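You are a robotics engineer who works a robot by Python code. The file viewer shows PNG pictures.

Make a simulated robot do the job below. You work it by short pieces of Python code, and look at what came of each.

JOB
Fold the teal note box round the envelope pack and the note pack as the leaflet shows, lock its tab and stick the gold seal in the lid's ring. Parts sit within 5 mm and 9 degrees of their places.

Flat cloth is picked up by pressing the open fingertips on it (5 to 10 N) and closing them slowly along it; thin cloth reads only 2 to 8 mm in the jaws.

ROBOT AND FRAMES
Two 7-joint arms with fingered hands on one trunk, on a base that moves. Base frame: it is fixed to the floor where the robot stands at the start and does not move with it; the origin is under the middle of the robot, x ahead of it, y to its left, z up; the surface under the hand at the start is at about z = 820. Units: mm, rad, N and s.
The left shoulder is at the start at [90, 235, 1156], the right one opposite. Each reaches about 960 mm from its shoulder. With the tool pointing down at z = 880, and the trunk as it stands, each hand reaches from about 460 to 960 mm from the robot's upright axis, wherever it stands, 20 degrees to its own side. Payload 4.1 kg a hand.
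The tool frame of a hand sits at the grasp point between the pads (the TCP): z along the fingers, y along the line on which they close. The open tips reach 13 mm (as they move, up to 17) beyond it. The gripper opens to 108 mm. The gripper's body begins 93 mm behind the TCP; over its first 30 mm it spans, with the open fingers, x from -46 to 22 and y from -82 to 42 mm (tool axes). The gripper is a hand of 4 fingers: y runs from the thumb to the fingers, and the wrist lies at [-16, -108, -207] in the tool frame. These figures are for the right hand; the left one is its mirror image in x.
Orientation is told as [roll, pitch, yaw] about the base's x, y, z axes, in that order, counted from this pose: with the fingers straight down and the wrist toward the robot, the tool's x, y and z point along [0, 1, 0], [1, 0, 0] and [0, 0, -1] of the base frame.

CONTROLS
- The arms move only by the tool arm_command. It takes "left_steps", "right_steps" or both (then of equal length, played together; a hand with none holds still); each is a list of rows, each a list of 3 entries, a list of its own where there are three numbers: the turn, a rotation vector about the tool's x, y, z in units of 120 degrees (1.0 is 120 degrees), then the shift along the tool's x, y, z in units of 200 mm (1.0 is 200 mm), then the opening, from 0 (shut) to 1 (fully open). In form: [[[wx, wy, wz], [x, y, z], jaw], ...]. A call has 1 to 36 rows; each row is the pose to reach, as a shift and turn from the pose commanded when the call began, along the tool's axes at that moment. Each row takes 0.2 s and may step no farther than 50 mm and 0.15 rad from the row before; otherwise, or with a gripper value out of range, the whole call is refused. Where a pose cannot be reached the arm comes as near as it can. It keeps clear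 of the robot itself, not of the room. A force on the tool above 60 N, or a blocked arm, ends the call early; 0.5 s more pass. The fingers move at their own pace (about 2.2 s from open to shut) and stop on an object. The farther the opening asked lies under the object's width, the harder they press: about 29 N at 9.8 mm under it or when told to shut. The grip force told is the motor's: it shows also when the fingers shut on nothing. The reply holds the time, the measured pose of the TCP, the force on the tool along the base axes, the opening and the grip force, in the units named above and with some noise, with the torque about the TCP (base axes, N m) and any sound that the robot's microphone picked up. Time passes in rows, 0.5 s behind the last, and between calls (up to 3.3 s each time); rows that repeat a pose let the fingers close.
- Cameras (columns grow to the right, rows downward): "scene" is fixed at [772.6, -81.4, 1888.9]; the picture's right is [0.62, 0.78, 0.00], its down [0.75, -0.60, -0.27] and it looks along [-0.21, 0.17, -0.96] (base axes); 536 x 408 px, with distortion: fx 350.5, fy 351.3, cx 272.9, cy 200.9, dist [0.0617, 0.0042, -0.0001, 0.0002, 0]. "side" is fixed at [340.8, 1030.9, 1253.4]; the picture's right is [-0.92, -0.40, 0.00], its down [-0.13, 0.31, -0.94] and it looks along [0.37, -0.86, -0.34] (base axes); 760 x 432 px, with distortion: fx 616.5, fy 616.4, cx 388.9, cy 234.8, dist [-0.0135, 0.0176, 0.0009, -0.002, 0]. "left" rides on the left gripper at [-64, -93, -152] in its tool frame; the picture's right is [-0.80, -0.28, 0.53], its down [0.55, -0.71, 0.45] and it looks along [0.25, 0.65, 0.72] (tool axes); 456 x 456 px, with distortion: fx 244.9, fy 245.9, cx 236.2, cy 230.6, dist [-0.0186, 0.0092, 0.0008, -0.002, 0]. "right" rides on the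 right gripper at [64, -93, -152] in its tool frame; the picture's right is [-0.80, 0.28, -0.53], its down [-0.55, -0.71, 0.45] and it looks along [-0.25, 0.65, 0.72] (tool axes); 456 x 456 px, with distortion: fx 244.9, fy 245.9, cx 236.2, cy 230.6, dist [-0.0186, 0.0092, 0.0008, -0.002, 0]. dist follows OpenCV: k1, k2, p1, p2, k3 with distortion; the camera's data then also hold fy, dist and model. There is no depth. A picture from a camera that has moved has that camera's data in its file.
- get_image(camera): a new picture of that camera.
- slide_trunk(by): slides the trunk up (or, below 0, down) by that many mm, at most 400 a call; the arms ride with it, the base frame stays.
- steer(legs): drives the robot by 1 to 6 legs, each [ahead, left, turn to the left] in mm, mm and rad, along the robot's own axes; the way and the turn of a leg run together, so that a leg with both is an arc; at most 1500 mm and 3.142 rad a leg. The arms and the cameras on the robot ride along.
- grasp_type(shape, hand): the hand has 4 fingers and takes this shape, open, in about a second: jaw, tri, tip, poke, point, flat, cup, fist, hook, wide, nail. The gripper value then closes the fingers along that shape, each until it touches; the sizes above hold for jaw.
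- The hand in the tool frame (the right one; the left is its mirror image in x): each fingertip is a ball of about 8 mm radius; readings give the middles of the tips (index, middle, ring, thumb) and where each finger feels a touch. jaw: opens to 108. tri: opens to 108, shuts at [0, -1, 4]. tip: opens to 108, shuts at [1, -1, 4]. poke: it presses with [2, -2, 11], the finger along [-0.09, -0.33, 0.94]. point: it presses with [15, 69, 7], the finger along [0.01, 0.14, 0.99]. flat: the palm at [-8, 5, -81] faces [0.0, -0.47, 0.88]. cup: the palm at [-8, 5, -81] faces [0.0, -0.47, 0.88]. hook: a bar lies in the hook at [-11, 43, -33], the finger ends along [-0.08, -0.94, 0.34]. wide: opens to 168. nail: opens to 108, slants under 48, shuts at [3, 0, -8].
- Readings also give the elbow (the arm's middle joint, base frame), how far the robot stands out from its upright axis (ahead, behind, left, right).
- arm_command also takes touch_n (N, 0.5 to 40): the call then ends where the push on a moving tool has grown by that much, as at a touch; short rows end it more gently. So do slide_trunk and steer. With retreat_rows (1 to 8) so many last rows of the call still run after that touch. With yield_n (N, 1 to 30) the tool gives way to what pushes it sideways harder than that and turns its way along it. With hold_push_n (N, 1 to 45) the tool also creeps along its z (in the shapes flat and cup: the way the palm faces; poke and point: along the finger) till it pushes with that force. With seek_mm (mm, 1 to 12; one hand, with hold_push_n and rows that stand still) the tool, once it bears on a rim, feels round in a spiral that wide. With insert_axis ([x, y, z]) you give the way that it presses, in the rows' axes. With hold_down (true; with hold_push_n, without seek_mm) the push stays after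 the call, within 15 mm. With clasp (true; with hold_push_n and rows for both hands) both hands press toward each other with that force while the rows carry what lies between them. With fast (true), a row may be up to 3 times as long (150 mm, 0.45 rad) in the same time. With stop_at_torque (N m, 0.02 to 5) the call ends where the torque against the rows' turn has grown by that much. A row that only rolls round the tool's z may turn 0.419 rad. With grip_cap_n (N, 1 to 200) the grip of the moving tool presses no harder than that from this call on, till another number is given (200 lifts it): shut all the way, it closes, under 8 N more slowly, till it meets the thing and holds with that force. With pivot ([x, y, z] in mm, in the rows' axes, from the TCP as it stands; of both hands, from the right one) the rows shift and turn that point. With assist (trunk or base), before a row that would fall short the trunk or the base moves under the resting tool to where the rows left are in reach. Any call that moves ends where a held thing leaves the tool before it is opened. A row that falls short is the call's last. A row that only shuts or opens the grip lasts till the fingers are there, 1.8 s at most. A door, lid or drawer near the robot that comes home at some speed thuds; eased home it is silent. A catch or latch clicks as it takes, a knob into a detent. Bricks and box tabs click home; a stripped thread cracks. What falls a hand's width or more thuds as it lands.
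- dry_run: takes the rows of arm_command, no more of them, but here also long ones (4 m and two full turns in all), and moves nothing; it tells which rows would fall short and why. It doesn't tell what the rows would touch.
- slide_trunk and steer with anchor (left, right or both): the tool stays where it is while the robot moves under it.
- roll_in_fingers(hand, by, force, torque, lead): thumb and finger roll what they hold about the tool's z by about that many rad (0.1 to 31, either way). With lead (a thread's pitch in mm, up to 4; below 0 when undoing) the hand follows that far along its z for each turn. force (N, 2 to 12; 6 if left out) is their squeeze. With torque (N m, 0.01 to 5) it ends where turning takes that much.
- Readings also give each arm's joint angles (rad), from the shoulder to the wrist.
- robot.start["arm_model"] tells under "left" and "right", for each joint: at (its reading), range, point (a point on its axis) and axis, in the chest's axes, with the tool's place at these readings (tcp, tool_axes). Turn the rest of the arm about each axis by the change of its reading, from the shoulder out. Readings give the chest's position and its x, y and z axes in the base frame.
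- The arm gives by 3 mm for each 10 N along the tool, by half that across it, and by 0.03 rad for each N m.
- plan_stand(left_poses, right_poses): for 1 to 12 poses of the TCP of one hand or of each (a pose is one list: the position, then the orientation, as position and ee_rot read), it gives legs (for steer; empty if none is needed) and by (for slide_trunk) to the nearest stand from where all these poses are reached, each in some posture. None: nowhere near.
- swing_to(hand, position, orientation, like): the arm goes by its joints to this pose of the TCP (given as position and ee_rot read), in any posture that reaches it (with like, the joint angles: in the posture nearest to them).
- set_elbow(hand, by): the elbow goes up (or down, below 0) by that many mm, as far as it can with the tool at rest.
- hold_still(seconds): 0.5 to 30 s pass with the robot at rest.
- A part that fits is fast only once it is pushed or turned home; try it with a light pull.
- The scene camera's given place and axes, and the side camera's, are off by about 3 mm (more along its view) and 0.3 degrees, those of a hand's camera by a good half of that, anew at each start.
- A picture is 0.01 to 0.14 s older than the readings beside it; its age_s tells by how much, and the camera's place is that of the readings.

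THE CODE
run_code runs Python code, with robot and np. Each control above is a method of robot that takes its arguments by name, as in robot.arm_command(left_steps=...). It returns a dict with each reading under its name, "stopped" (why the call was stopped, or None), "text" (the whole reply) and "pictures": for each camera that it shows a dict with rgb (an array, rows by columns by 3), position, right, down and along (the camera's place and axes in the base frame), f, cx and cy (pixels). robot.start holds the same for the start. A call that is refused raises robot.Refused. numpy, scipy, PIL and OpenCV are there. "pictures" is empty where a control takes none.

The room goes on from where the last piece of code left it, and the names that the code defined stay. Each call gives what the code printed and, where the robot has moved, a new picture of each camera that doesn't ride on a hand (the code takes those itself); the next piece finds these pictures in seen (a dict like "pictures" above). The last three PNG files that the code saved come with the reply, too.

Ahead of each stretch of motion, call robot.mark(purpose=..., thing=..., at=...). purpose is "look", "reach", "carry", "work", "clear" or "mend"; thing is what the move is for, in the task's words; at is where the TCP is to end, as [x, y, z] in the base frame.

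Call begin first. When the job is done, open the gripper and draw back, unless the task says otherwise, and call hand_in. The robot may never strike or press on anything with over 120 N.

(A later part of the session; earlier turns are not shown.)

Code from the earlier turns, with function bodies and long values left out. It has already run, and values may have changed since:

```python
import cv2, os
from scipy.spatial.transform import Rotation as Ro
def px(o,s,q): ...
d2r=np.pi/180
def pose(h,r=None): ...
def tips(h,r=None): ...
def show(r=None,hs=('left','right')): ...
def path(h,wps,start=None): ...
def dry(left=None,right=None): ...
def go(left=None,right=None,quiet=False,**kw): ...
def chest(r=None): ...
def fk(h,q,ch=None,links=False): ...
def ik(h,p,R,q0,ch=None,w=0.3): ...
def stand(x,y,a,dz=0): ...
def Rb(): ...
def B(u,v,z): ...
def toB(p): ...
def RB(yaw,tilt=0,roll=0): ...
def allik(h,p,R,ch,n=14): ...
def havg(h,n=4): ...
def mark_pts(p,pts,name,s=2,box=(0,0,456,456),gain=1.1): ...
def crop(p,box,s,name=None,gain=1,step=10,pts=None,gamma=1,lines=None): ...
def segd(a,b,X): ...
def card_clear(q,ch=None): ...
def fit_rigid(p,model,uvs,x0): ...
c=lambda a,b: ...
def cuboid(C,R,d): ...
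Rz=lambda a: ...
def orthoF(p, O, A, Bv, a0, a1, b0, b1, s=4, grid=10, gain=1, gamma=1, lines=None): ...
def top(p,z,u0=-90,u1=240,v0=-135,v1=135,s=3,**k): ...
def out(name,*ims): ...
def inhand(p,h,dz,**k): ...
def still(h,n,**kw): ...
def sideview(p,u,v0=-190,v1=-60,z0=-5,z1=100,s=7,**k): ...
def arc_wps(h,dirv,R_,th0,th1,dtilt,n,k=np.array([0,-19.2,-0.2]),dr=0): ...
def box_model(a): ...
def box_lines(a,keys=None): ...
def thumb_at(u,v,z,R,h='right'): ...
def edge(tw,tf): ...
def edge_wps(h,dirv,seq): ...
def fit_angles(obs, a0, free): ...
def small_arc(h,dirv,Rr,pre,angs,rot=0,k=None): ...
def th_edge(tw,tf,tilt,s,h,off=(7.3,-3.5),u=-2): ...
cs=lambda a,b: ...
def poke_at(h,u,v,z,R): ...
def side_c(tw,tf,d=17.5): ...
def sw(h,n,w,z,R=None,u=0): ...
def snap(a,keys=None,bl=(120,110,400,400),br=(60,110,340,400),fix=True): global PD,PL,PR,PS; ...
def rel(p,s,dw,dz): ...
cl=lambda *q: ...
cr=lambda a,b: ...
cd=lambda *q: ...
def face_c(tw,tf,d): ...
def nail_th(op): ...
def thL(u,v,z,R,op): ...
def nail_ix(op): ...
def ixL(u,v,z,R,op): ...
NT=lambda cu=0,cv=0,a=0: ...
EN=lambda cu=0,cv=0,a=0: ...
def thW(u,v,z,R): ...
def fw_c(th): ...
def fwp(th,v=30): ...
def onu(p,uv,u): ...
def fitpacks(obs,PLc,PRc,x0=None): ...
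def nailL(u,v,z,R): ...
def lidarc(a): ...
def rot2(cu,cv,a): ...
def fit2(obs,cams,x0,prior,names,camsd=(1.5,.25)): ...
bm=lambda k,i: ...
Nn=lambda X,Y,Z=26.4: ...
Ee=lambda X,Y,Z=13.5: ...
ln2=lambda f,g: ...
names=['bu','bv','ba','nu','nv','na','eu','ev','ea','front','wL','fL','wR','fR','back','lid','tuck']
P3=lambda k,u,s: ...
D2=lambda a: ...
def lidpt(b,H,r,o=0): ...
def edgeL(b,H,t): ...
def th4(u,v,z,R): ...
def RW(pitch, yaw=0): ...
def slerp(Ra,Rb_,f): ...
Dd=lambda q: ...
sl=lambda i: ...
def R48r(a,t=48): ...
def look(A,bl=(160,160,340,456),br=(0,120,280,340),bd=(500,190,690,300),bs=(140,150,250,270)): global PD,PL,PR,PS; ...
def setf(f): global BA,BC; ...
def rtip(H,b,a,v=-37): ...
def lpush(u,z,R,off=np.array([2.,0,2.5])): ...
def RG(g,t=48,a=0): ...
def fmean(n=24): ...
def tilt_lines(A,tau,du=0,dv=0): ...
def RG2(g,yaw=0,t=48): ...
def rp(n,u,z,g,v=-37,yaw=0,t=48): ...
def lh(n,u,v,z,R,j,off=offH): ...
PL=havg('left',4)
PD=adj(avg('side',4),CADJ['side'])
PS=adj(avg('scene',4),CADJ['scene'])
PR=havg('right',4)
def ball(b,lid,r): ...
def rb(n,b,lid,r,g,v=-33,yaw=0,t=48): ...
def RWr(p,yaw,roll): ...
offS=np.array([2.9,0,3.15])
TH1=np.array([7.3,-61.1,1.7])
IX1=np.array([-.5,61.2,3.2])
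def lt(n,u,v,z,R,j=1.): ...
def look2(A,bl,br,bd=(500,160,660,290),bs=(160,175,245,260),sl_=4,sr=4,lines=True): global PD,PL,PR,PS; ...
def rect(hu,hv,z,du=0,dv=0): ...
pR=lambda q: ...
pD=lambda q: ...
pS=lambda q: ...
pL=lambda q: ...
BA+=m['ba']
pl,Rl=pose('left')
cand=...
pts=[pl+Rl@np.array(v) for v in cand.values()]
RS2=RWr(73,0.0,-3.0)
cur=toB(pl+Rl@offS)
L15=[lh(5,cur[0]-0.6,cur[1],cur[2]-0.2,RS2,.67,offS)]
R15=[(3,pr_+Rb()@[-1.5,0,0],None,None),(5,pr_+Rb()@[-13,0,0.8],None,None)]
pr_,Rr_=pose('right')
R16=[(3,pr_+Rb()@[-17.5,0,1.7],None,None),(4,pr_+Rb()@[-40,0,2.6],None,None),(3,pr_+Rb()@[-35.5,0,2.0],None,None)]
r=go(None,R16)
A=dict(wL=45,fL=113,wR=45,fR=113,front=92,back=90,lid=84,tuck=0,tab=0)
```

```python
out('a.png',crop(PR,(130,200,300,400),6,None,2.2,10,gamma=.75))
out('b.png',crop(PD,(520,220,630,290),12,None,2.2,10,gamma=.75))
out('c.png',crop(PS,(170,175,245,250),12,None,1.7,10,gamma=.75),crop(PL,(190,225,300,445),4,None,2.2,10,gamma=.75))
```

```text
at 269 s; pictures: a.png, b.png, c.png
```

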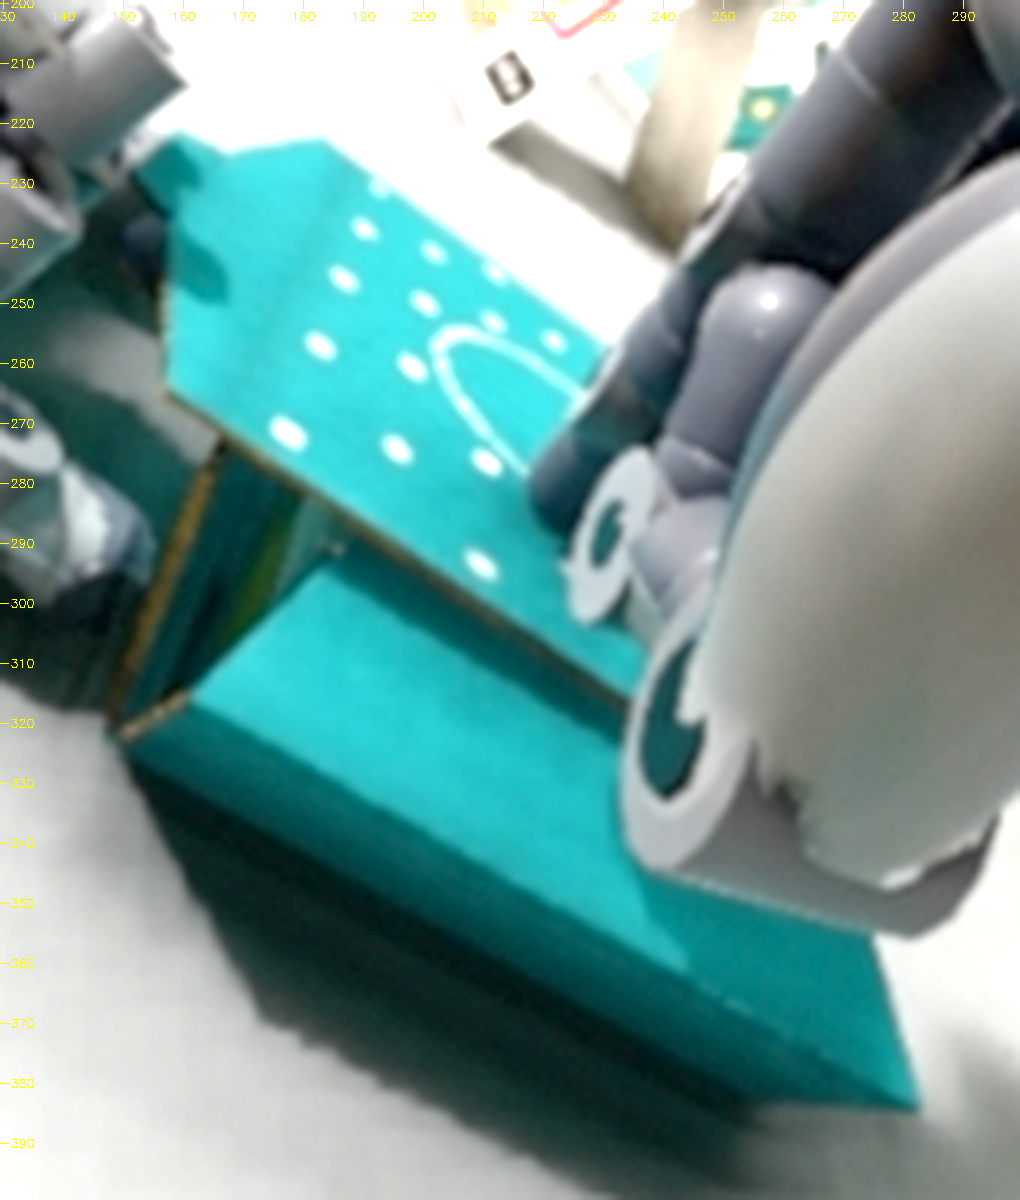

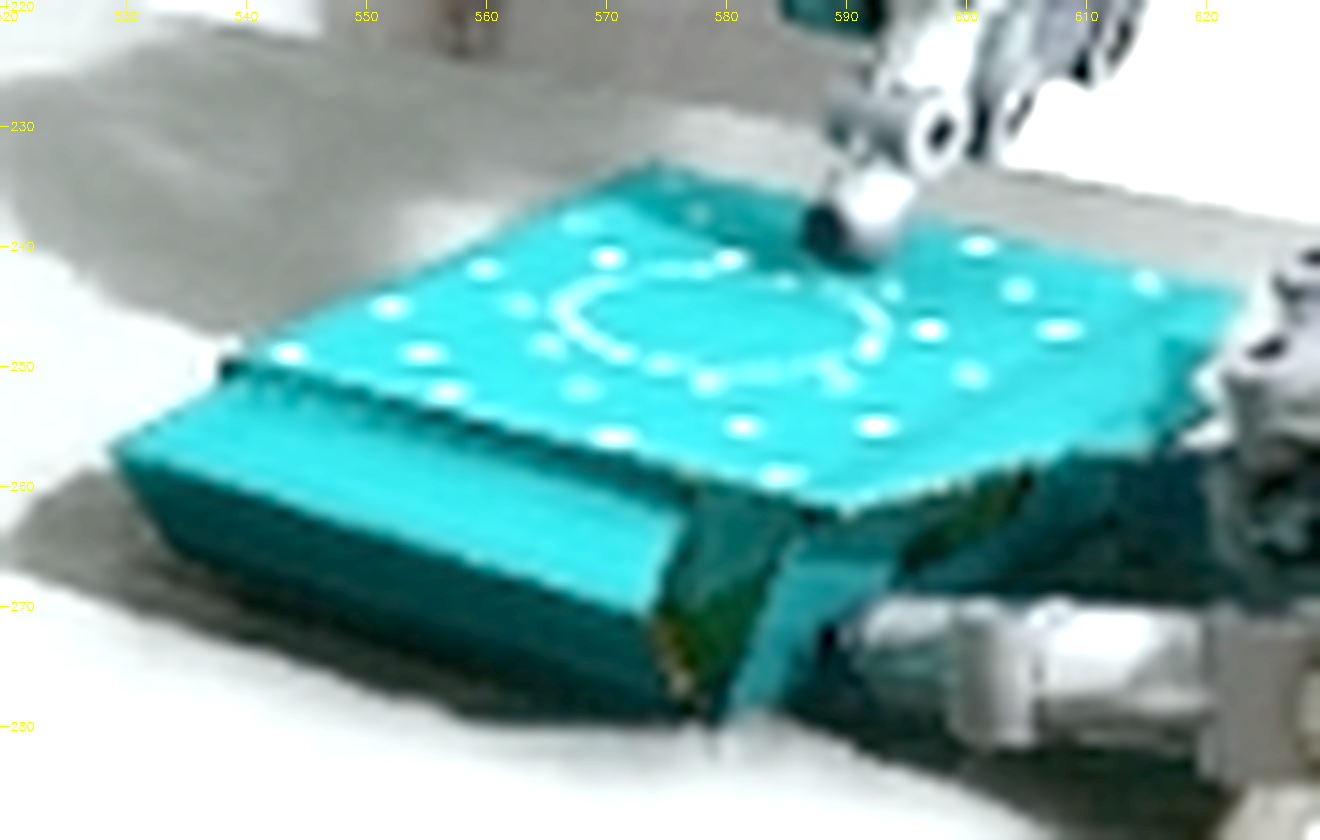

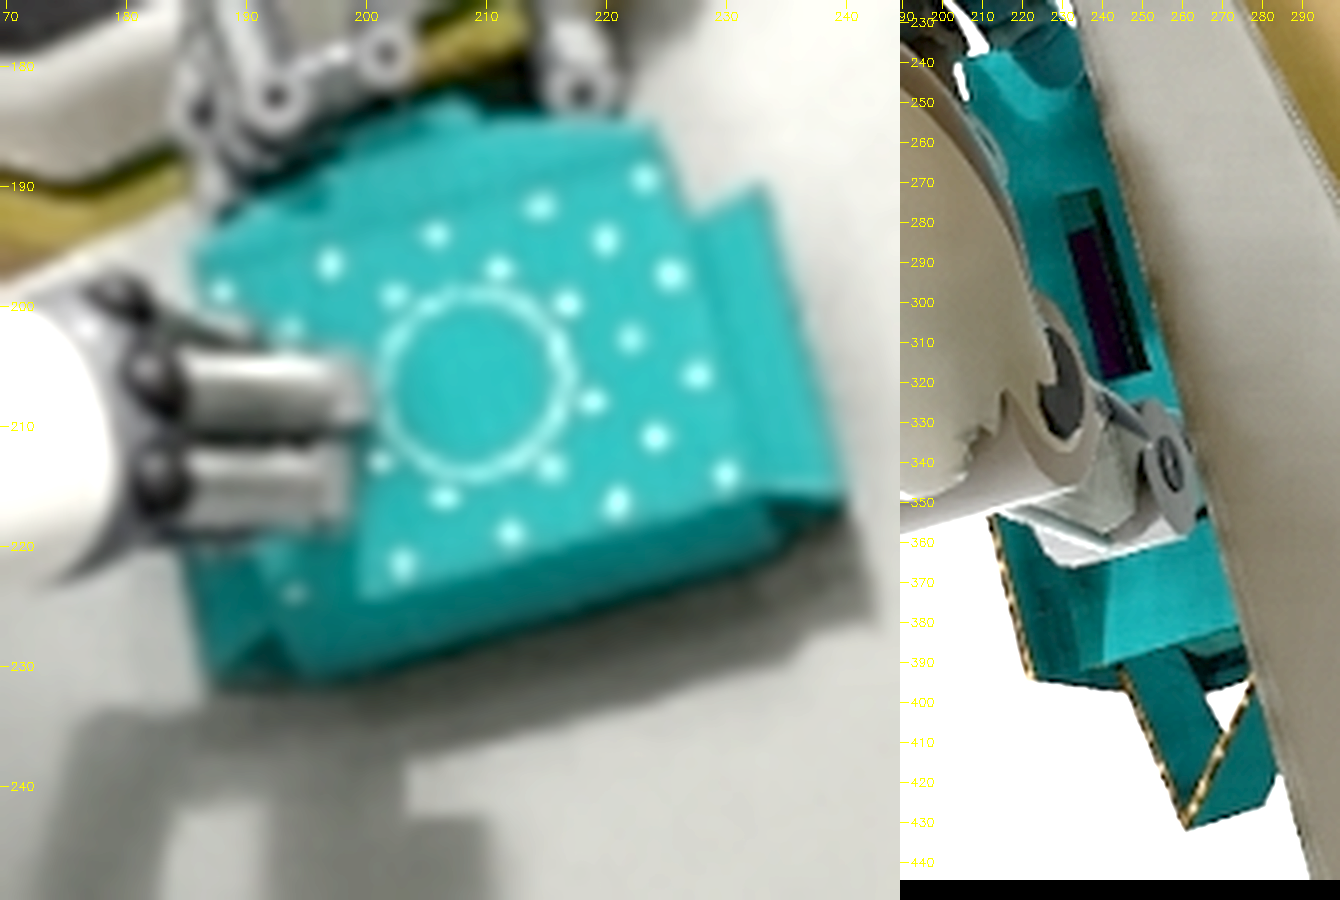

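```python
pR=lambda q:px((130,200),6,q); pD=lambda q:px((520,220),12,q); pS=lambda q:px((170,175),12,q); pL=lambda q:px((190,225),4,(q[0]-900,q[1]))
obs=[('R',pR((165,390)),bm('tuck',6)),('R',pR((326,138)),bm('tuck',1)),('R',pR((921,1107)),bm('wR',1)),('R',pR((190,698)),bm('wR',2)),('R',pR((112,733)),bm('floor',2)),('R',pR((218,452)),ln2(bm('front',2),bm('front',3)) if False else bm('front',2)),('R',pR((345,553)),bm('fR',2)),
('L',pL((1187,828)),bm('wL',2)),('L',pL((1266,805)),bm('wL',1)),('L',pL((1031,680)),bm('tuck',1)),('L',pL((1100,188)),sl(3)),('L',pL((1057,197)),sl(2)),('L',pL((1150,372)),sl(0)),('L',pL((1082,672)),bm('front',1)),
('D',pD((108,450)),bm('wL',1)),('D',pD((652,613)),bm('wL',2)),('D',pD((715,722)),bm('floor',3)),('D',pD((226,362)),bm('back',1)),('D',pD((655,158)),bm('back',2)),('D',pD((1250,292)),bm('tuck',6)),('D',pD((848,514)),bm('tuck',1)),('D',pD((793,533)),bm('front',1)),
('S',pS((765,180)),bm('wL',2)),('S',pS((848,500)),bm('wL',1)),('S',pS((655,122)),bm('tuck',1)),('S',pS((188,240)),bm('tuck',6)),('S',pS((762,497)),bm('back',1)),('S',pS((213,692)),bm('wR',1)),('S',pS((785,552)),bm('floor',0)),('S',pS((312,688)),bm('floor',1))]
x0=np.array([3,0,0,0,2.7,0,1.1,1,0,85,45,113,45,113,98,80,0.]); pr=np.array([5,5,3,5,5,3,3,3,3,8,15,15,15,15,10,10,3.])
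m=fit2(obs,{'R':PR,'L':PL,'D':PD,'S':PS},x0,pr,names)
o=box_model(m); print(o['fL'][1],o['fR'][1],o['lid'][1],o['front'][1])
```

```text
cams [-1.2 -2.5  0.1 -0.   0.1  0.1  0.7  0.5  0.4 -0.1  0.   0.   0.   0.  -0.   0.  -0.   0.  -0.   0.1  0.   0.   0.  -0. ]
{'bu': (4.2, 1.0), 'bv': (-0.4, 1.2), 'ba': (-0.7, 0.2), 'nu': (0.0, 5.0), 'nv': (2.7, 5.0), 'na': (0.0, 3.0), 'eu': (1.1, 3.0), 'ev': (1.0, 3.0), 'ea': (0.0, 3.0), 'front': (77.1, 1.0), 'wL': (46.9, 0.8), 'fL': (113.0, 15.0), 'wR': (46.3, 0.8), 'fR': (127.1, 1.1), 'back': (101.1, 0.7), 'lid': (76.4, 0.8), 'tuck': (-0.0, 3.0)}
[[0.4, -0.1], [-0.6, -0.2], [0.3, 0.5], [0.1, -0.3], [0.1, -0.4], [-0.5, 3.4], [-0.2, -0.2], [0.2, -0.2], [-0.0, -0.0], [0.1, -0.0], [-0.2, -0.1], [-0.1, 0.3], [0.5, -0.1], [-0.5, 0.3], [-0.1, -0.3], [-0.1, 0.2], [0.3, 0.1], [-0.2, -0.4], [-0.6, 0.4], [0.4, 0.3], [0.3, 0.0], [-0.3, -0.2], [-0.1, -0.1], [0.5, 0.2], [0.4, 0.0], [-0.1, 1.1], [0.0, -0.0], [-0.4, -0.4], [-0.2, -0.2], [0.1, -0.4]]
[35.   52.71 34.57] [ 35.   -51.18  26.84] [-53.89  62.    37.16] [-53.37  62.    32.47]
at 269 s; pictures: none, as the robot has not moved
```

```python
BC=B(m['bu'],m['bv'],0); BA+=m['ba']; BCb=BC.copy(); BCa=BC.copy(); BAa=BAb=BA
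pr_,Rr_=pose('right'); ax=(Rr_.T@np.array([0,0,-1.])).tolist()
R17=[(3,pr_+[0,0,-2.0],None,None),(2,pr_+[0,0,-2.0],None,None),(5,pr_+Rb()@[6.8,0,-2.0],None,None),(1,None,None,None)]
robot.mark(purpose='work',thing='lid of the note box: press it down and square the walls',at=(pr_+Rb()@[6.8,0,-3]).tolist())
r=go(None,R17,hold_push_n=6,insert_axis=ax,hold_down=True); show(r,['left'])
print(np.round([toB(t) for t in tips('left')[[0,3]]],1), np.round(toB(tips('right')[0]),1))
A=dict(wL=47,fL=114,wR=47,fR=114,front=88,back=90,lid=90,tuck=0,tab=0)
look2(A,(150,200,320,456),(100,170,330,400),bd=(515,210,645,295),sl_=3,sr=4)
```

```text
t 271.7 stopped: None
right [430.3 -95.4 861.3] [  0.   -39.19  70.42] F [-1.0, -0.2, 6.1] T [0.06, 0.0, 0.01] open 0.1 grip 0.1 poke
   tips [[2.1, 1.3, 4.3], [-9.8, -3.7, -50.8], [-27.3, -6.7, -58.7], [6.7, -3.5, -43.4]] q [0.604, 0.461, -0.386, 1.695, 1.62, -1.007, -0.822] elb [50.5, -400.3, 880.3]
  > right_still pressing with: 6
  > right_touch: [[1.5, -2.4, 7.6], -, -, -]
  > right joints allow a turn about the tool's z of: [2.269, -2.618]
t 271.7 stopped: None
left [385.5 -46.  828.9] [  72.88   -3.09 -111.21] F [0.4, -0.4, 0.4] T [0.03, -0.01, -0.01] open 73.9 grip 0.1 nail
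   tips [[0.3, 43.5, 4.7], [9.7, -3.8, -50.6], [27.1, -7.1, -59.2], [5.3, -44.8, 2.7]] q [0.497, 0.78, -1.119, 1.958, -0.525, -0.305, 0.003] elb [130.3, 442.1, 902.6]
  > right_still pressing with: 6
  > right_touch: [[1.5, -2.4, 7.6], -, -, -]
  > right joints allow a turn about the tool's z of: [2.269, -2.618]
[[-58.8 -47.9   8.9]
 [-60.5  40.5   9.4]] [ -6.2 -29.9  37.5]
at 272 s; pictures: scene, side, a.png, b.png
```

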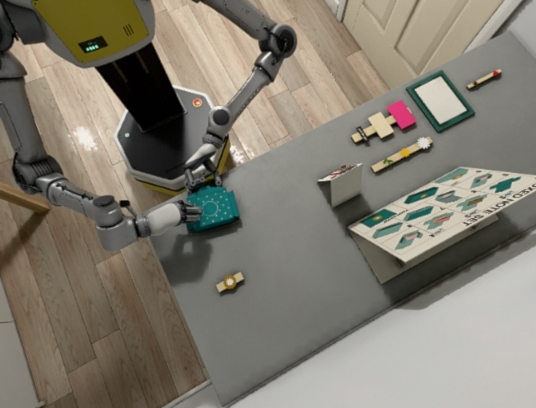

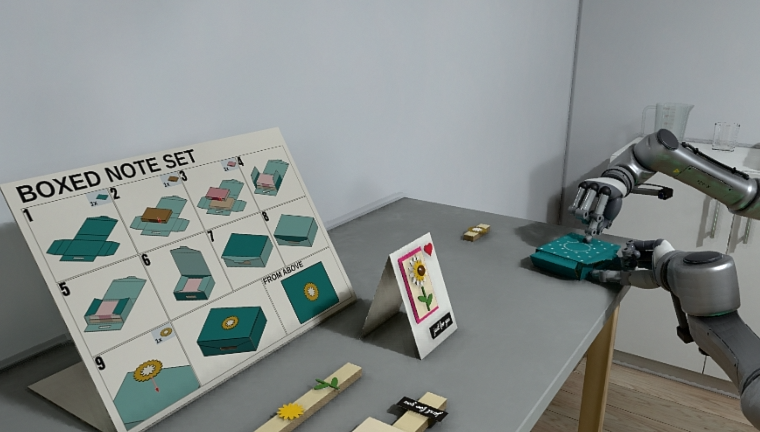

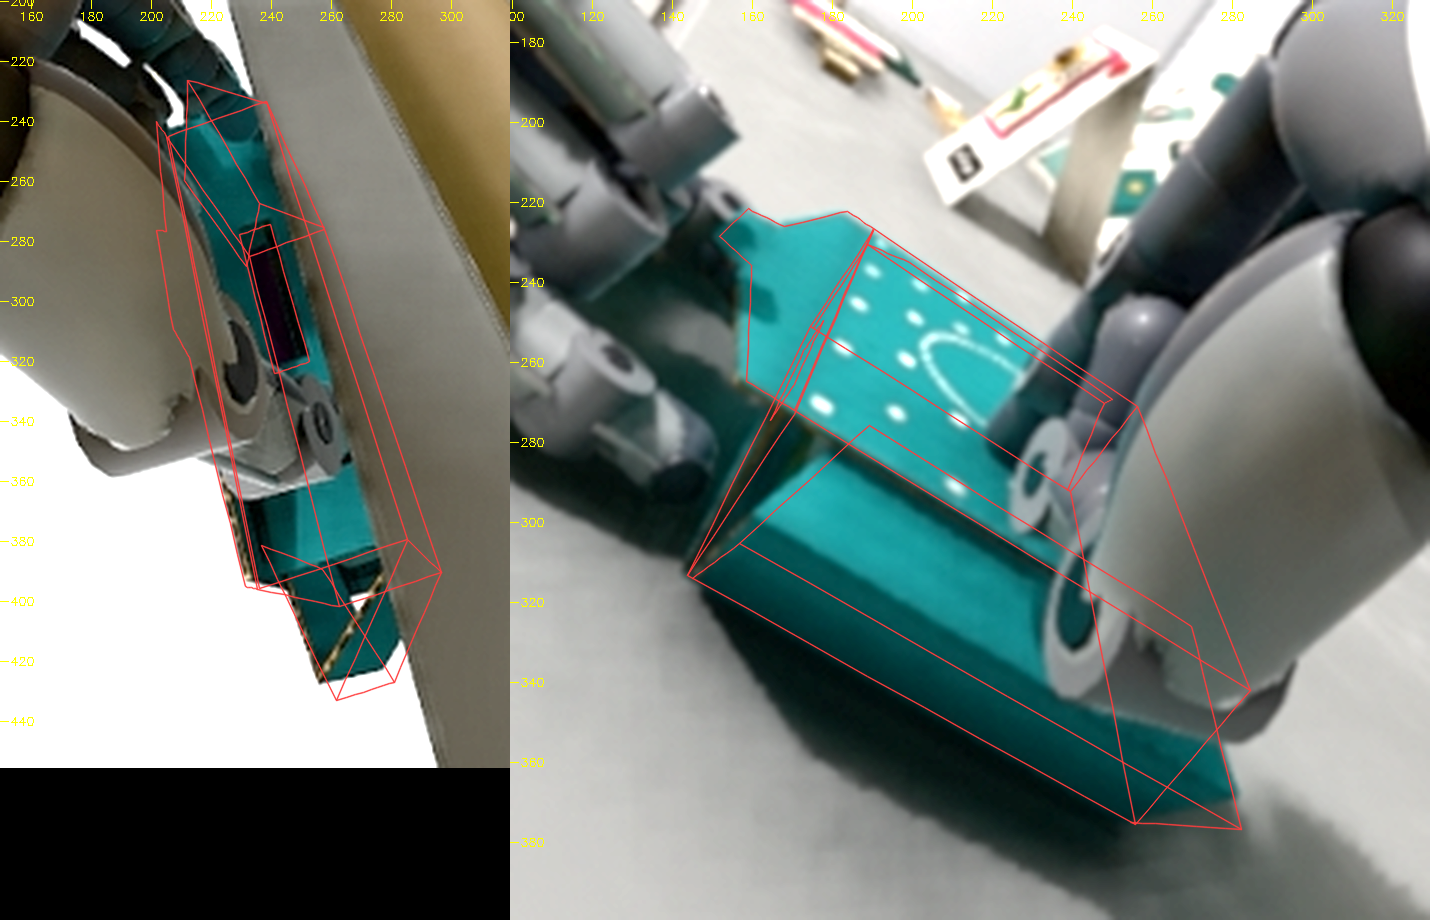

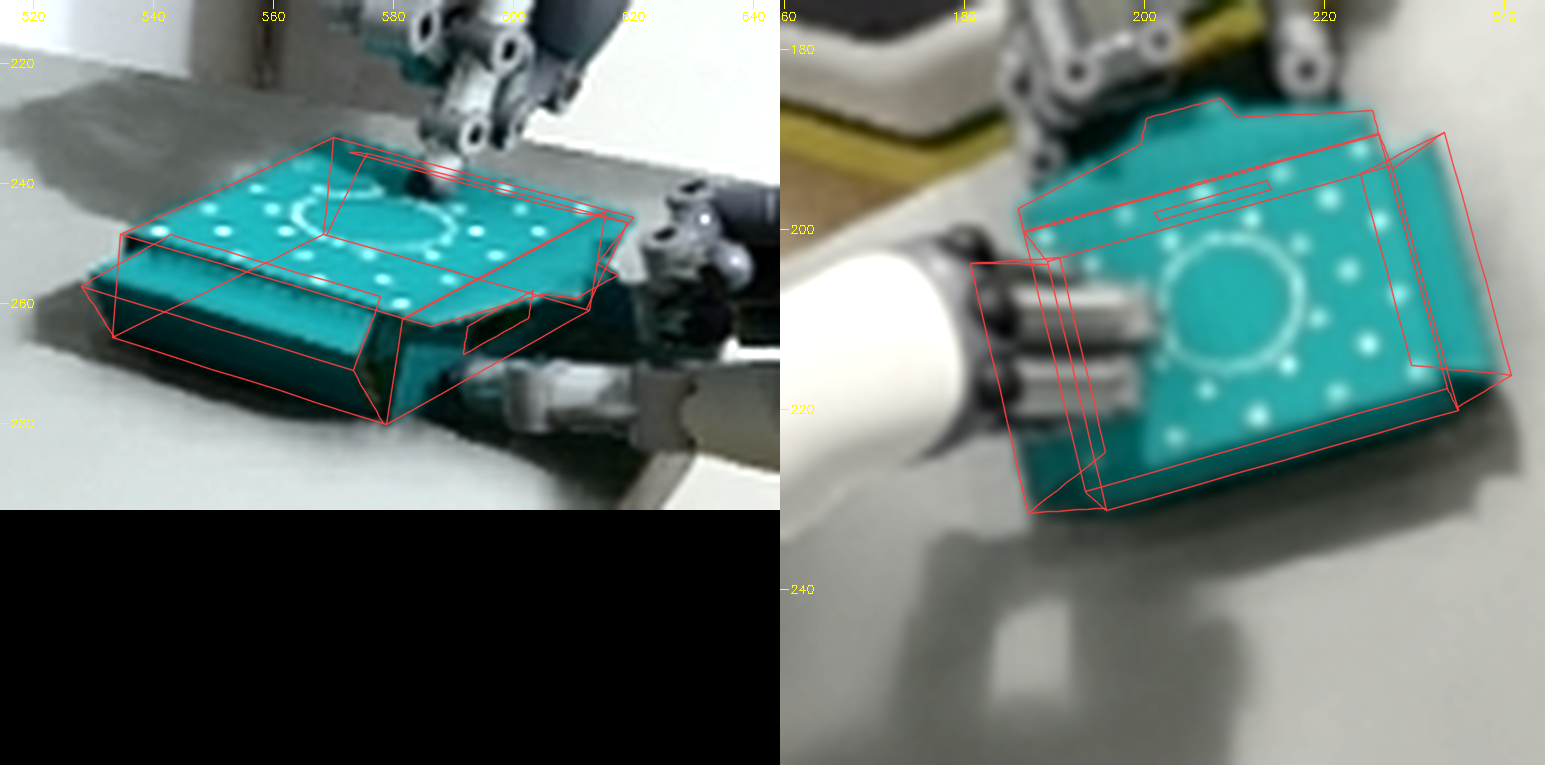

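```python
out('a.png',crop(PR,(130,200,300,400),6,None,2.2,10,gamma=.75))
out('b.png',crop(PD,(520,220,630,290),12,None,2.2,10,gamma=.75))
out('c.png',crop(PS,(170,175,245,250),12,None,1.7,10,gamma=.75),crop(PL,(190,225,300,445),4,None,2.2,10,gamma=.75))
```

```text
at 272 s; pictures: a.png, b.png, c.png
```

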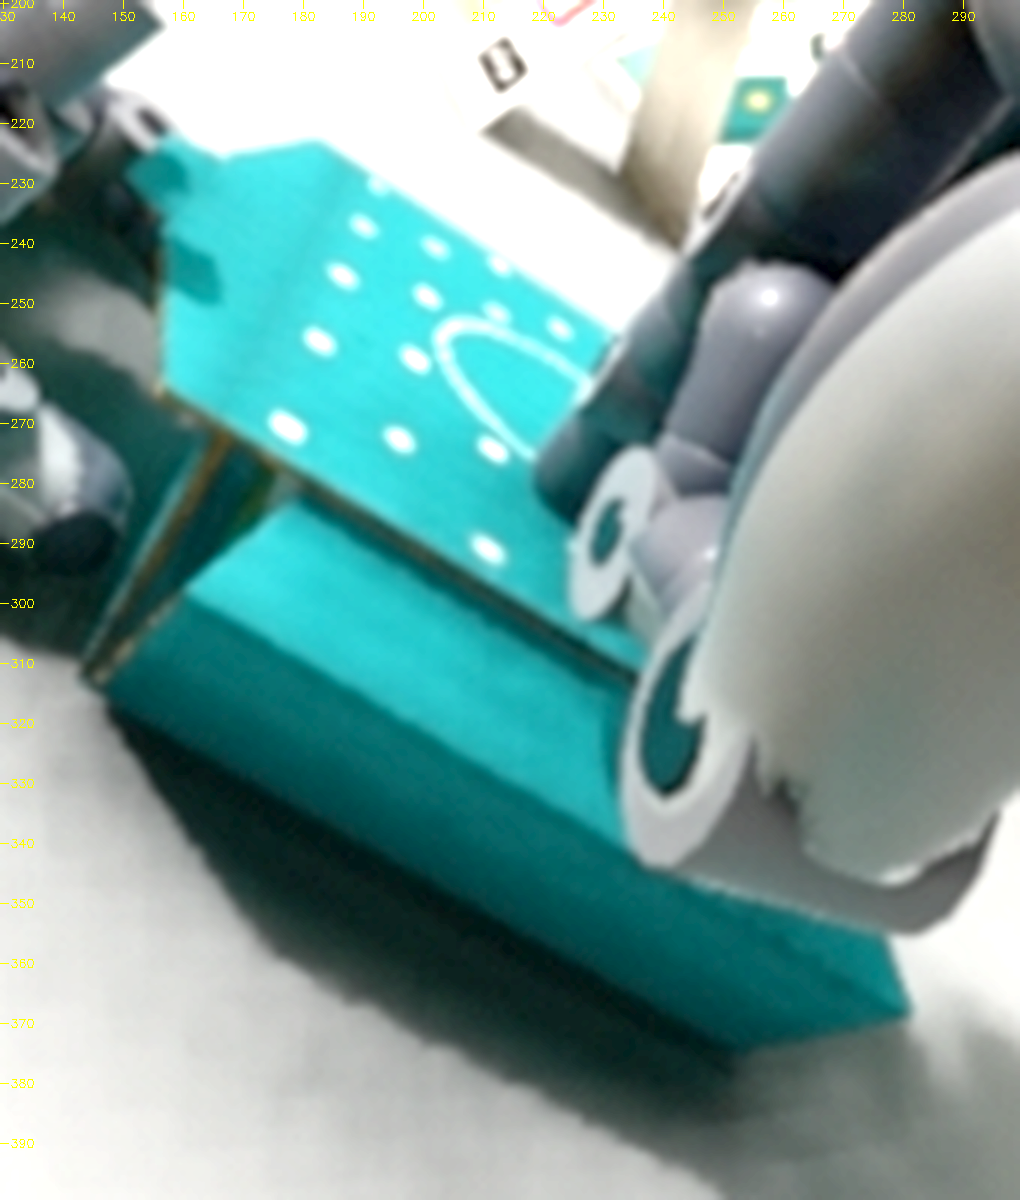

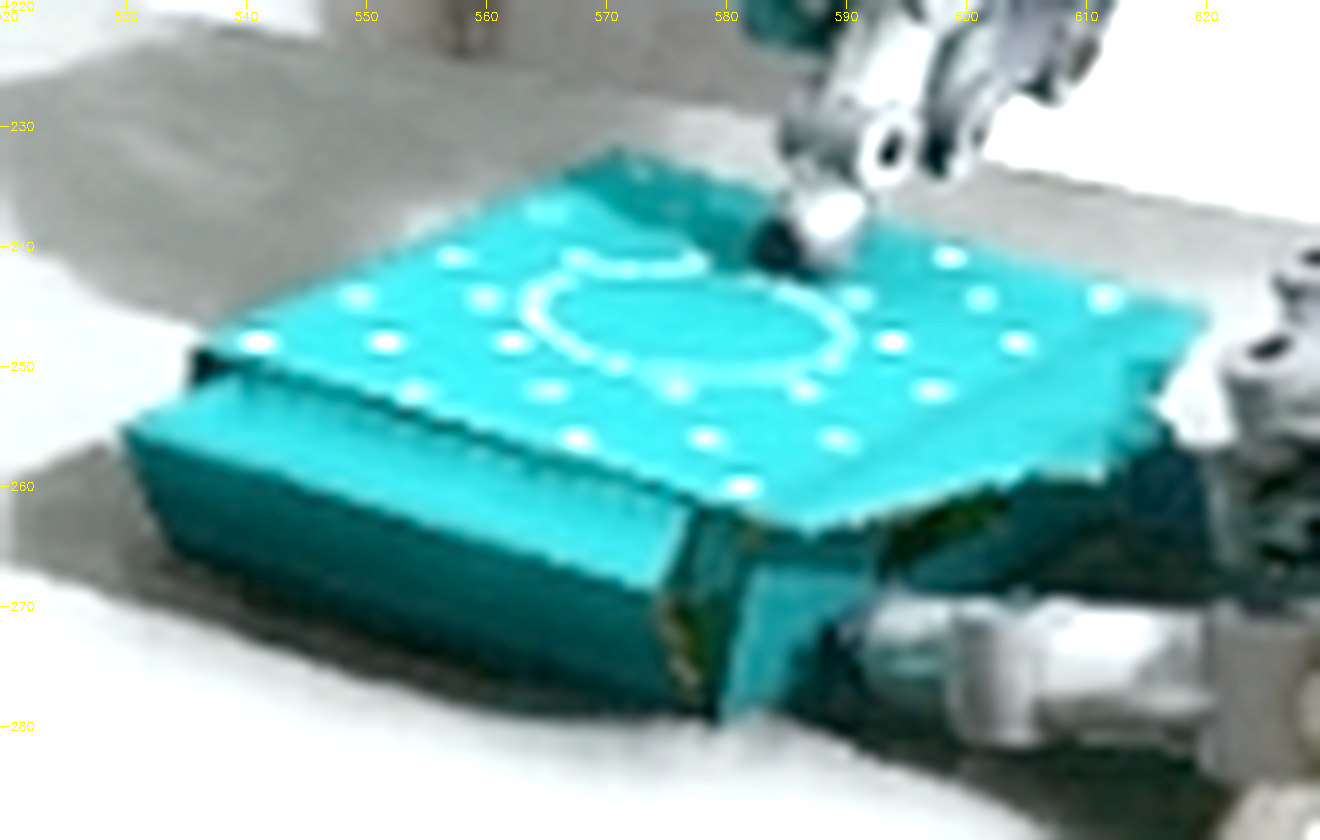

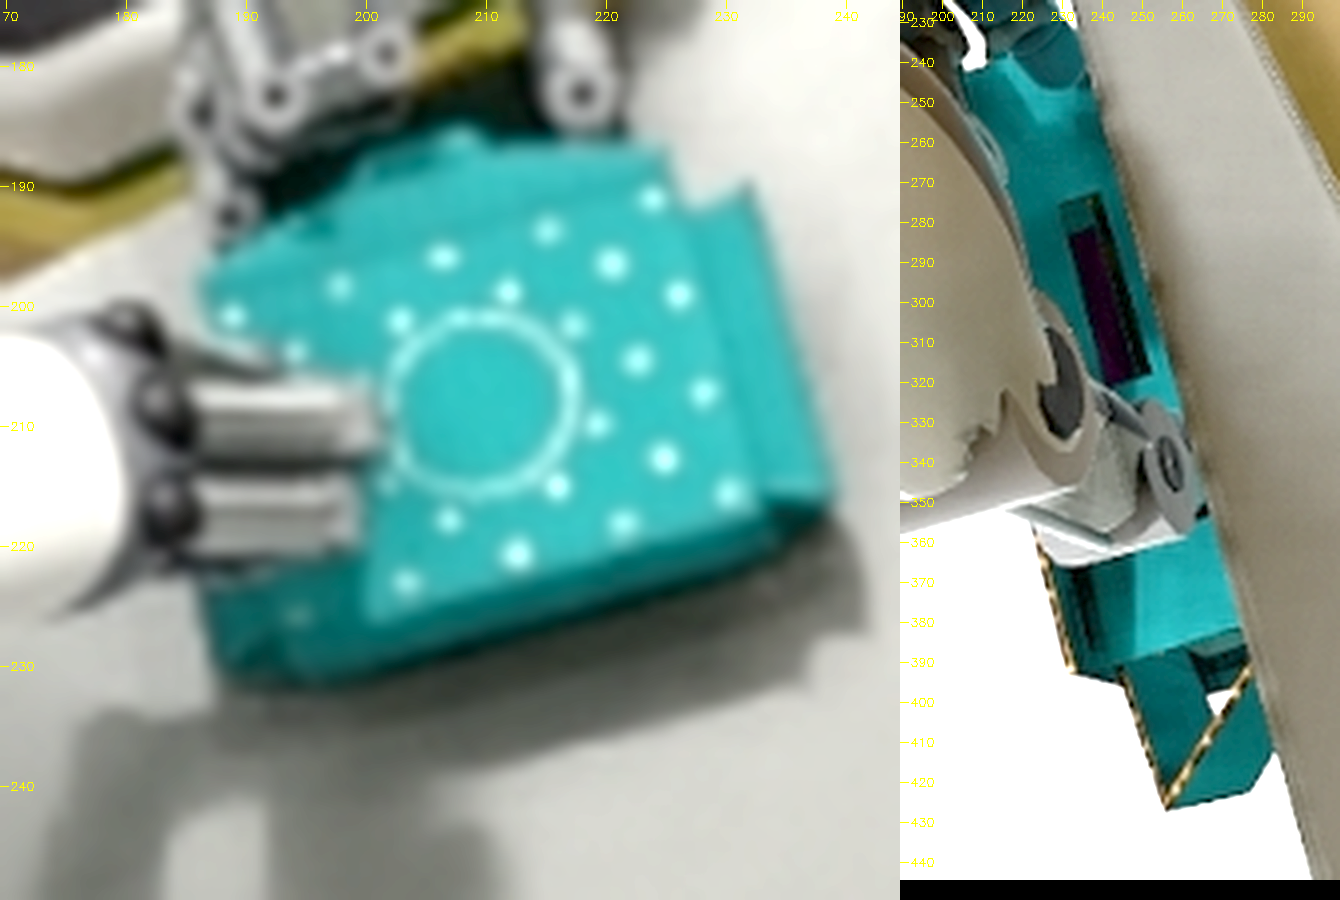

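```python
fe=lambda m:np.array([box_model(m)['front'][2],box_model(m)['front'][3]])
obs=[('R',pR((160,389)),bm('tuck',6)),('R',pR((320,140)),bm('tuck',1)),('R',pR((914,1012)),bm('wR',1)),('R',pR((186,590)),bm('wR',2)),('R',pR((85,680)),bm('floor',2)),('R',pR((218,452)),fe),('R',pR((150,575)),fe),('R',pR((738,1056)),bm('floor',1)),
('L',pL((1168,809)),bm('wL',2)),('L',pL((1250,792)),bm('wL',1)),('L',pL((1072,672)),bm('tuck',1)),('L',pL((1103,191)),sl(3)),('L',pL((1059,201)),sl(2)),('L',pL((1152,377)),sl(0)),
('D',pD((119,427)),bm('wL',1)),('D',pD((657,590)),bm('wL',2)),('D',pD((715,722)),bm('floor',3)),('D',pD((195,350)),bm('back',1)),('D',pD((622,146)),bm('back',2)),('D',pD((1212,312)),bm('tuck',6)),('D',pD((812,534)),bm('tuck',1)),('D',pD((752,570)),lambda m:np.array([box_model(m)['front'][0],box_model(m)['front'][1]])),
('S',pS((752,182)),bm('wL',2)),('S',pS((835,503)),bm('wL',1)),('S',pS((665,147)),bm('tuck',1)),('S',pS((195,272)),bm('tuck',6)),('S',pS((768,522)),bm('back',1)),('S',pS((222,690)),bm('wR',1)),('S',pS((785,552)),bm('floor',0)),('S',pS((312,688)),bm('floor',1))]
x0=np.array([0,0,0,0,2.7,0,1.1,1,0,85,55,113,55,113,93,87,0.]); pr=np.array([5,5,3,5,5,3,3,3,3,8,15,15,15,15,10,10,3.])
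m=fit2(obs,{'R':PR,'L':PL,'D':PD,'S':PS},x0,pr,names)
o=box_model(m); print(o['lid'][1],o['front'][1])
```

```text
cams [-0.6 -1.7  0.9 -0.  -0.1  0.1  0.7  0.2  0.7 -0.1  0.1  0.   0.   0.  -0.   0.  -0.   0.  -0.   0.1  0.   0.   0.  -0. ]
{'bu': (0.1, 1.0), 'bv': (-0.2, 1.1), 'ba': (-0.1, 0.2), 'nu': (-0.0, 5.0), 'nv': (2.7, 5.0), 'na': (-0.0, 3.0), 'eu': (1.1, 3.0), 'ev': (1.0, 3.0), 'ea': (-0.0, 3.0), 'front': (85.0, 0.8), 'wL': (53.7, 0.9), 'fL': (113.0, 15.0), 'wR': (55.5, 0.8), 'fR': (113.0, 15.0), 'back': (92.0, 0.7), 'lid': (88.4, 0.8), 'tuck': (0.0, 3.0)}
[[-0.0, 0.4], [-0.3, -0.1], [-0.1, 0.4], [0.2, -0.3], [-0.1, 0.1], [0.0, 0.0], [-0.6, 0.0], [1.9, -0.3], [0.0, -0.2], [0.3, -0.1], [-0.3, 0.4], [-0.5, 0.0], [0.0, 0.8], [0.4, -0.5], [-0.1, -0.1], [0.4, 0.3], [0.1, 0.1], [-0.2, -0.5], [-0.3, 0.4], [0.5, 0.2], [-0.0, -0.1], [0.4, 0.0], [0.0, -0.1], [0.5, 0.2], [0.2, 0.1], [0.0, 0.5], [-0.1, -0.3], [-0.2, -0.7], [-0.3, -0.0], [0.1, -0.2]]
[-48.68  62.    33.17] [-48.86  62.    33.18]
at 272 s; pictures: none, as the robot has not moved
```

```python
SPH={'ixtip':([-.5,61,3.2],7.5),'ixDIP':([-1,57,-14],8),'ixmid':([-1.5,53,-27],8.5),'ixPIP':([-2,48,-40],9.5),'ixprox':([-2,40,-62],10),'ixMCP':([-3,30,-88],13),'mPIP':([11,32,-33],10),'mmid':([11,18,-33],8),'mDIP':([10.5,5,-33],9),'rPIP':([31,28,-37],10),'rDIP':([29,3,-39],9),
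'thtip':([7.3,-61,1.7],8.5),'thd':([6.5,-56,-10],8.7),'thIP':([5,-51.5,-22],9.5),'thp':([3,-50,-38],11),'thMCP':([-2,-50,-55],16),'thbase':([-5,-45,-85],22),'cam':([-64,-93,-152],20)}
def dpoly(q,P):
    P=np.array(P,float); n=np.cross(P[1]-P[0],P[2]-P[1]); n/=np.linalg.norm(n); d=(q-P[0])@n; x=q-d*n
    e1=(P[1]-P[0])/np.linalg.norm(P[1]-P[0]); e2=np.cross(n,e1); poly=np.array([[(p-P[0])@e1,(p-P[0])@e2] for p in P],np.float32)
    s=cv2.pointPolygonTest(poly,(float((x-P[0])@e1),float((x-P[0])@e2)),True)
    return abs(d) if s>=0 else np.hypot(d,s)
def panels(a):
    o=box_model(a); P={k:o[k][:4] for k in ('wL','wR','fL','fR','front','back','lid')}
    t=o['tuck']; h4=(t[2]+t[5])/2; e=np.array([0,1,0.])
    P['tuck']=[t[0],t[1],h4+24*e,h4-24*e,t[6],t[7]]; P['tab']=[t[2],t[3],t[4],t[5]]; return P
nT=np.array([np.cos(-10*d2r),np.sin(-10*d2r),0]); pT=np.array([348,-77.3,0])
def clr(p,R,a,skip=(),sph=SPH,n=3):
    P=panels(a); res=[]
    for k,(c,r) in sph.items():
        w=p+R@np.array(c,float); q=toB(w)
        for kk,pp in P.items():
            if (k,kk) not in skip and kk not in skip: res.append((round(dpoly(q,pp)-r-.65,1),k,kk))
        res.append((round(float(np.hypot(max(q[2]+1.1,0),max(-(w-pT)@nT,0))-r),1),k,'table'))
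    return [(float(d),a_,b_) for d,a_,b_ in sorted(res)[:n]]
def rows_pose(h,wps):
    p0,Rs=pose(h); return [(p0+Rs@np.array(w[1])*200,Rs@Ro.from_rotvec(np.array(w[0])*120*d2r).as_matrix()) for w in path(h,wps)]
def RY(p,yaw,roll=0): return Ro.from_euler('z',yaw*d2r).as_matrix()@RWr(p,0,roll)
def li(n,u,v,z,R,j=1.): return (n,B(u,v,z)-R@IX1,R,j)
A0=dict(wL=54,fL=113,wR=55,fR=113,front=88,back=89,lid=91,tuck=0,tab=0)
RA=RY(61,-42,0)
LA=[lt(3,-80,66,14,RY(70,-6,-2),.9),lt(4,-66,104,16,RY(64,-26,-1)),lt(4,-27,97,15,RA),lt(3,-25,80,15,RA),lt(4,-25,67.5,16,RA)]
for i,(p,R) in enumerate(rows_pose('left',LA)): print(i+1,np.round(toB(p+R@TH1)),clr(p,R,dict(A0,wL=104,fL=77) if i>11 else A0))
dry(LA,None)
```

```text
1 [-67.  58.  12.] [(3.4, 'ixtip', 'table'), (4.2, 'thtip', 'table'), (7.0, 'thd', 'table')]
2 [-76.  61.  13.] [(3.8, 'ixtip', 'table'), (5.5, 'thtip', 'table'), (8.5, 'thd', 'table')]
3 [-80.  66.  14.] [(6.6, 'thtip', 'table'), (6.8, 'ixtip', 'table'), (9.8, 'thd', 'table')]
4 [-79.  76.  15.] [(7.4, 'thtip', 'table'), (10.4, 'ixtip', 'table'), (10.9, 'thd', 'table')]
5 [-77.  89.  15.] [(8.0, 'thtip', 'table'), (11.8, 'thd', 'table'), (14.4, 'thIP', 'table')]
6 [-72. 100.  16.] [(8.4, 'thtip', 'table'), (12.5, 'thd', 'table'), (15.4, 'thIP', 'table')]
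7 [-66. 104.  16.] [(8.6, 'thtip', 'table'), (12.9, 'thd', 'table'), (16.1, 'thIP', 'table')]
8 [-56. 103.  16.] [(8.6, 'thtip', 'table'), (13.0, 'thd', 'table'), (16.4, 'thIP', 'table')]
9 [-43. 101.  16.] [(8.2, 'thtip', 'table'), (9.5, 'cam', 'table'), (12.8, 'thd', 'table')]
10 [-32.  99.  15.] [(7.5, 'cam', 'table'), (7.8, 'thtip', 'table'), (9.0, 'ixtip', 'table')]
11 [-27.  97.  15.] [(6.8, 'ixtip', 'table'), (7.6, 'thtip', 'table'), (8.3, 'cam', 'table')]
12 [-26.  93.  15.] [(6.8, 'ixtip', 'table'), (6.8, 'thtip', 'wL'), (6.9, 'thtip', 'fL')]
13 [-25.  86.  15.] [(7.4, 'ixtip', 'table'), (7.6, 'thtip', 'table'), (8.3, 'cam', 'table')]
14 [-25.  80.  15.] [(7.6, 'thtip', 'table'), (8.1, 'ixtip', 'table'), (8.3, 'cam', 'table')]
15 [-25.  76.  15.] [(7.7, 'thtip', 'wL'), (7.8, 'thtip', 'table'), (8.4, 'cam', 'table')]
16 [-25.  72.  16.] [(3.9, 'thtip', 'wL'), (7.1, 'thIP', 'front'), (7.4, 'thd', 'front')]
17 [-25.  69.  16.] [(1.0, 'thtip', 'wL'), (4.0, 'thIP', 'front'), (5.1, 'thd', 'front')]
18 [-25.  68.  16.] [(-0.1, 'thtip', 'wL'), (2.9, 'thIP', 'front'), (4.2, 'thd', 'wL')]
{'left_steps': (18, array([15.11,  0.1 ]))}
every row is in reach
left fingertips at the last pose, as now bent (base frame): [[354.0, -40.0, 830.0], [378.0, 20.0, 865.0], [382.0, 22.0, 884.0], [433.0, -2.0, 835.0]]
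at 272 s; pictures: scene, side
```

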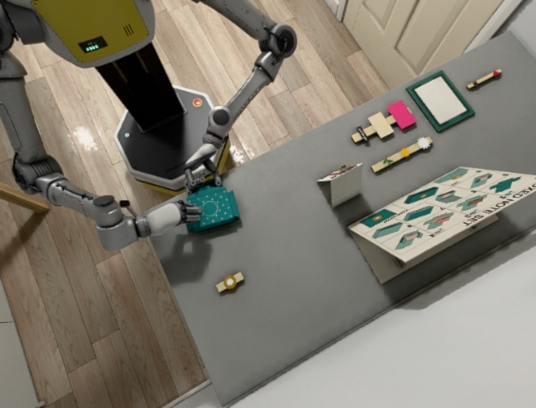

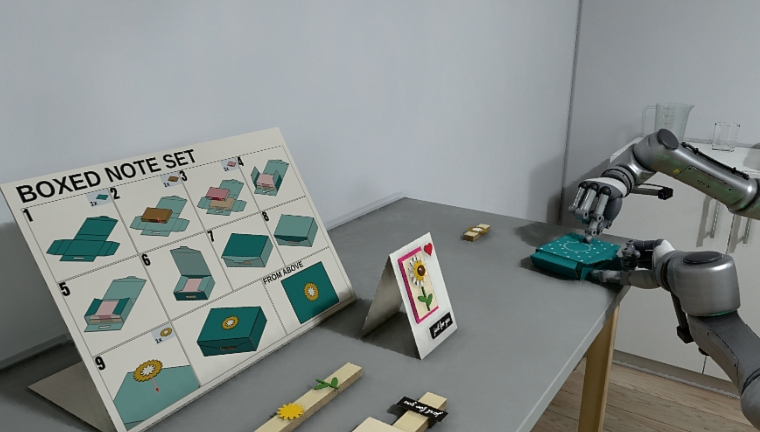

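```python
pr_,Rr_=pose('right'); ax=(Rr_.T@np.array([0,0,-1.])).tolist()
robot.mark(purpose='work',thing='lid of the note box: hold it down square',at=(pr_+Rb()@[1.7,0,-1]).tolist())
r=go(None,[(3,pr_+Rb()@[1.7,0,0],None,None),(1,None,None,None)],hold_push_n=9,insert_axis=ax,hold_down=True)
RA=RY(58,-42,0)
LA=[lt(3,-80,66,14,RY(69,-6,-2),.9),lt(4,-66,104,16,RY(61,-26,-1)),lt(4,-27,97,15,RA),lt(3,-25,82,15,RA),lt(3,-25,73,15.5,RA)]
robot.mark(purpose='work',thing='left side wall of the note box: push it upright under the lid',at=LA[-1][1].tolist())
r=go(LA,None); show(r,['right'])
print(np.round([toB(t) for t in tips('left')[[0,3]]],1), np.round(toB(tips('right')[0]),1))
A=dict(wL=84,fL=95,wR=58,fR=113,front=88,back=89,lid=91,tuck=0,tab=0)
look2(A,(150,200,340,456),(100,170,330,400),bd=(515,210,645,295),sl_=3,sr=4)
```

```text
t 273.0 stopped: None
right [433.6 -96.8 861.8] [ -0.11 -39.19  70.42] F [-0.9, -0.7, 7.1] T [0.03, 0.0, 0.01] open 0.1 grip 0.1 poke
   tips [[1.6, 2.0, 3.6], [-9.8, -3.7, -50.8], [-27.3, -6.7, -58.7], [6.7, -3.5, -43.4]] q [0.607, 0.459, -0.384, 1.686, 1.623, -1.009, -0.829] elb [53.5, -400.4, 884.5]
  > right_still pressing with: 9
  > right_touch: [[2.4, 0.3, 8.0], -, -, -]
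  > right joints allow a turn about the tool's z of: [2.269, -2.618]
t 276.8 stopped: None
left [393.5  -9.6 832.9] [  58.27    0.23 -153.9 ] F [0.5, 1.8, -0.2] T [0.02, 0.02, 0.04] open 102.6 grip 0.1 nail
   tips [[-0.3, 58.9, 3.7], [9.7, -3.8, -50.6], [27.1, -7.1, -59.2], [8.1, -61.8, 1.9]] q [1.025, 0.993, -1.499, 1.592, -0.339, 0.714, 0.075] elb [229.9, 450.0, 1064.8]
  > left_touch: [-, -, -, [10.2, -56.4, 4.7]]
  > right_still pressing with: 9
  > right_touch: [[1.8, 0.1, 7.9], -, -, -]
  > left joints allow a turn about the tool's z of: [2.793, -2.618]
t 276.8 stopped: None
right [433.3 -96.4 861.5] [ -0.11 -39.19  70.53] F [-1.7, -0.5, 8.4] T [0.07, -0.01, 0.02] open 0.1 grip 0.0 poke
   tips [[1.8, 2.8, 4.1], [-9.8, -3.7, -50.8], [-27.3, -6.7, -58.7], [6.7, -3.5, -43.4]] q [0.606, 0.459, -0.384, 1.689, 1.623, -1.009, -0.829] elb [49.4, -400.5, 878.9]
  > left_touch: [-, -, -, [10.2, -56.4, 4.7]]
  > right_still pressing with: 9
  > right_touch: [[1.8, 0.1, 7.9], -, -, -]
  > left joints allow a turn about the tool's z of: [2.793, -2.618]
[[-107.3  -13.6    9.2]
 [ -24.6   74.3   17.7]] [ -2.8 -28.7  38.8]
at 277 s; pictures: scene, side, a.png, b.png
```

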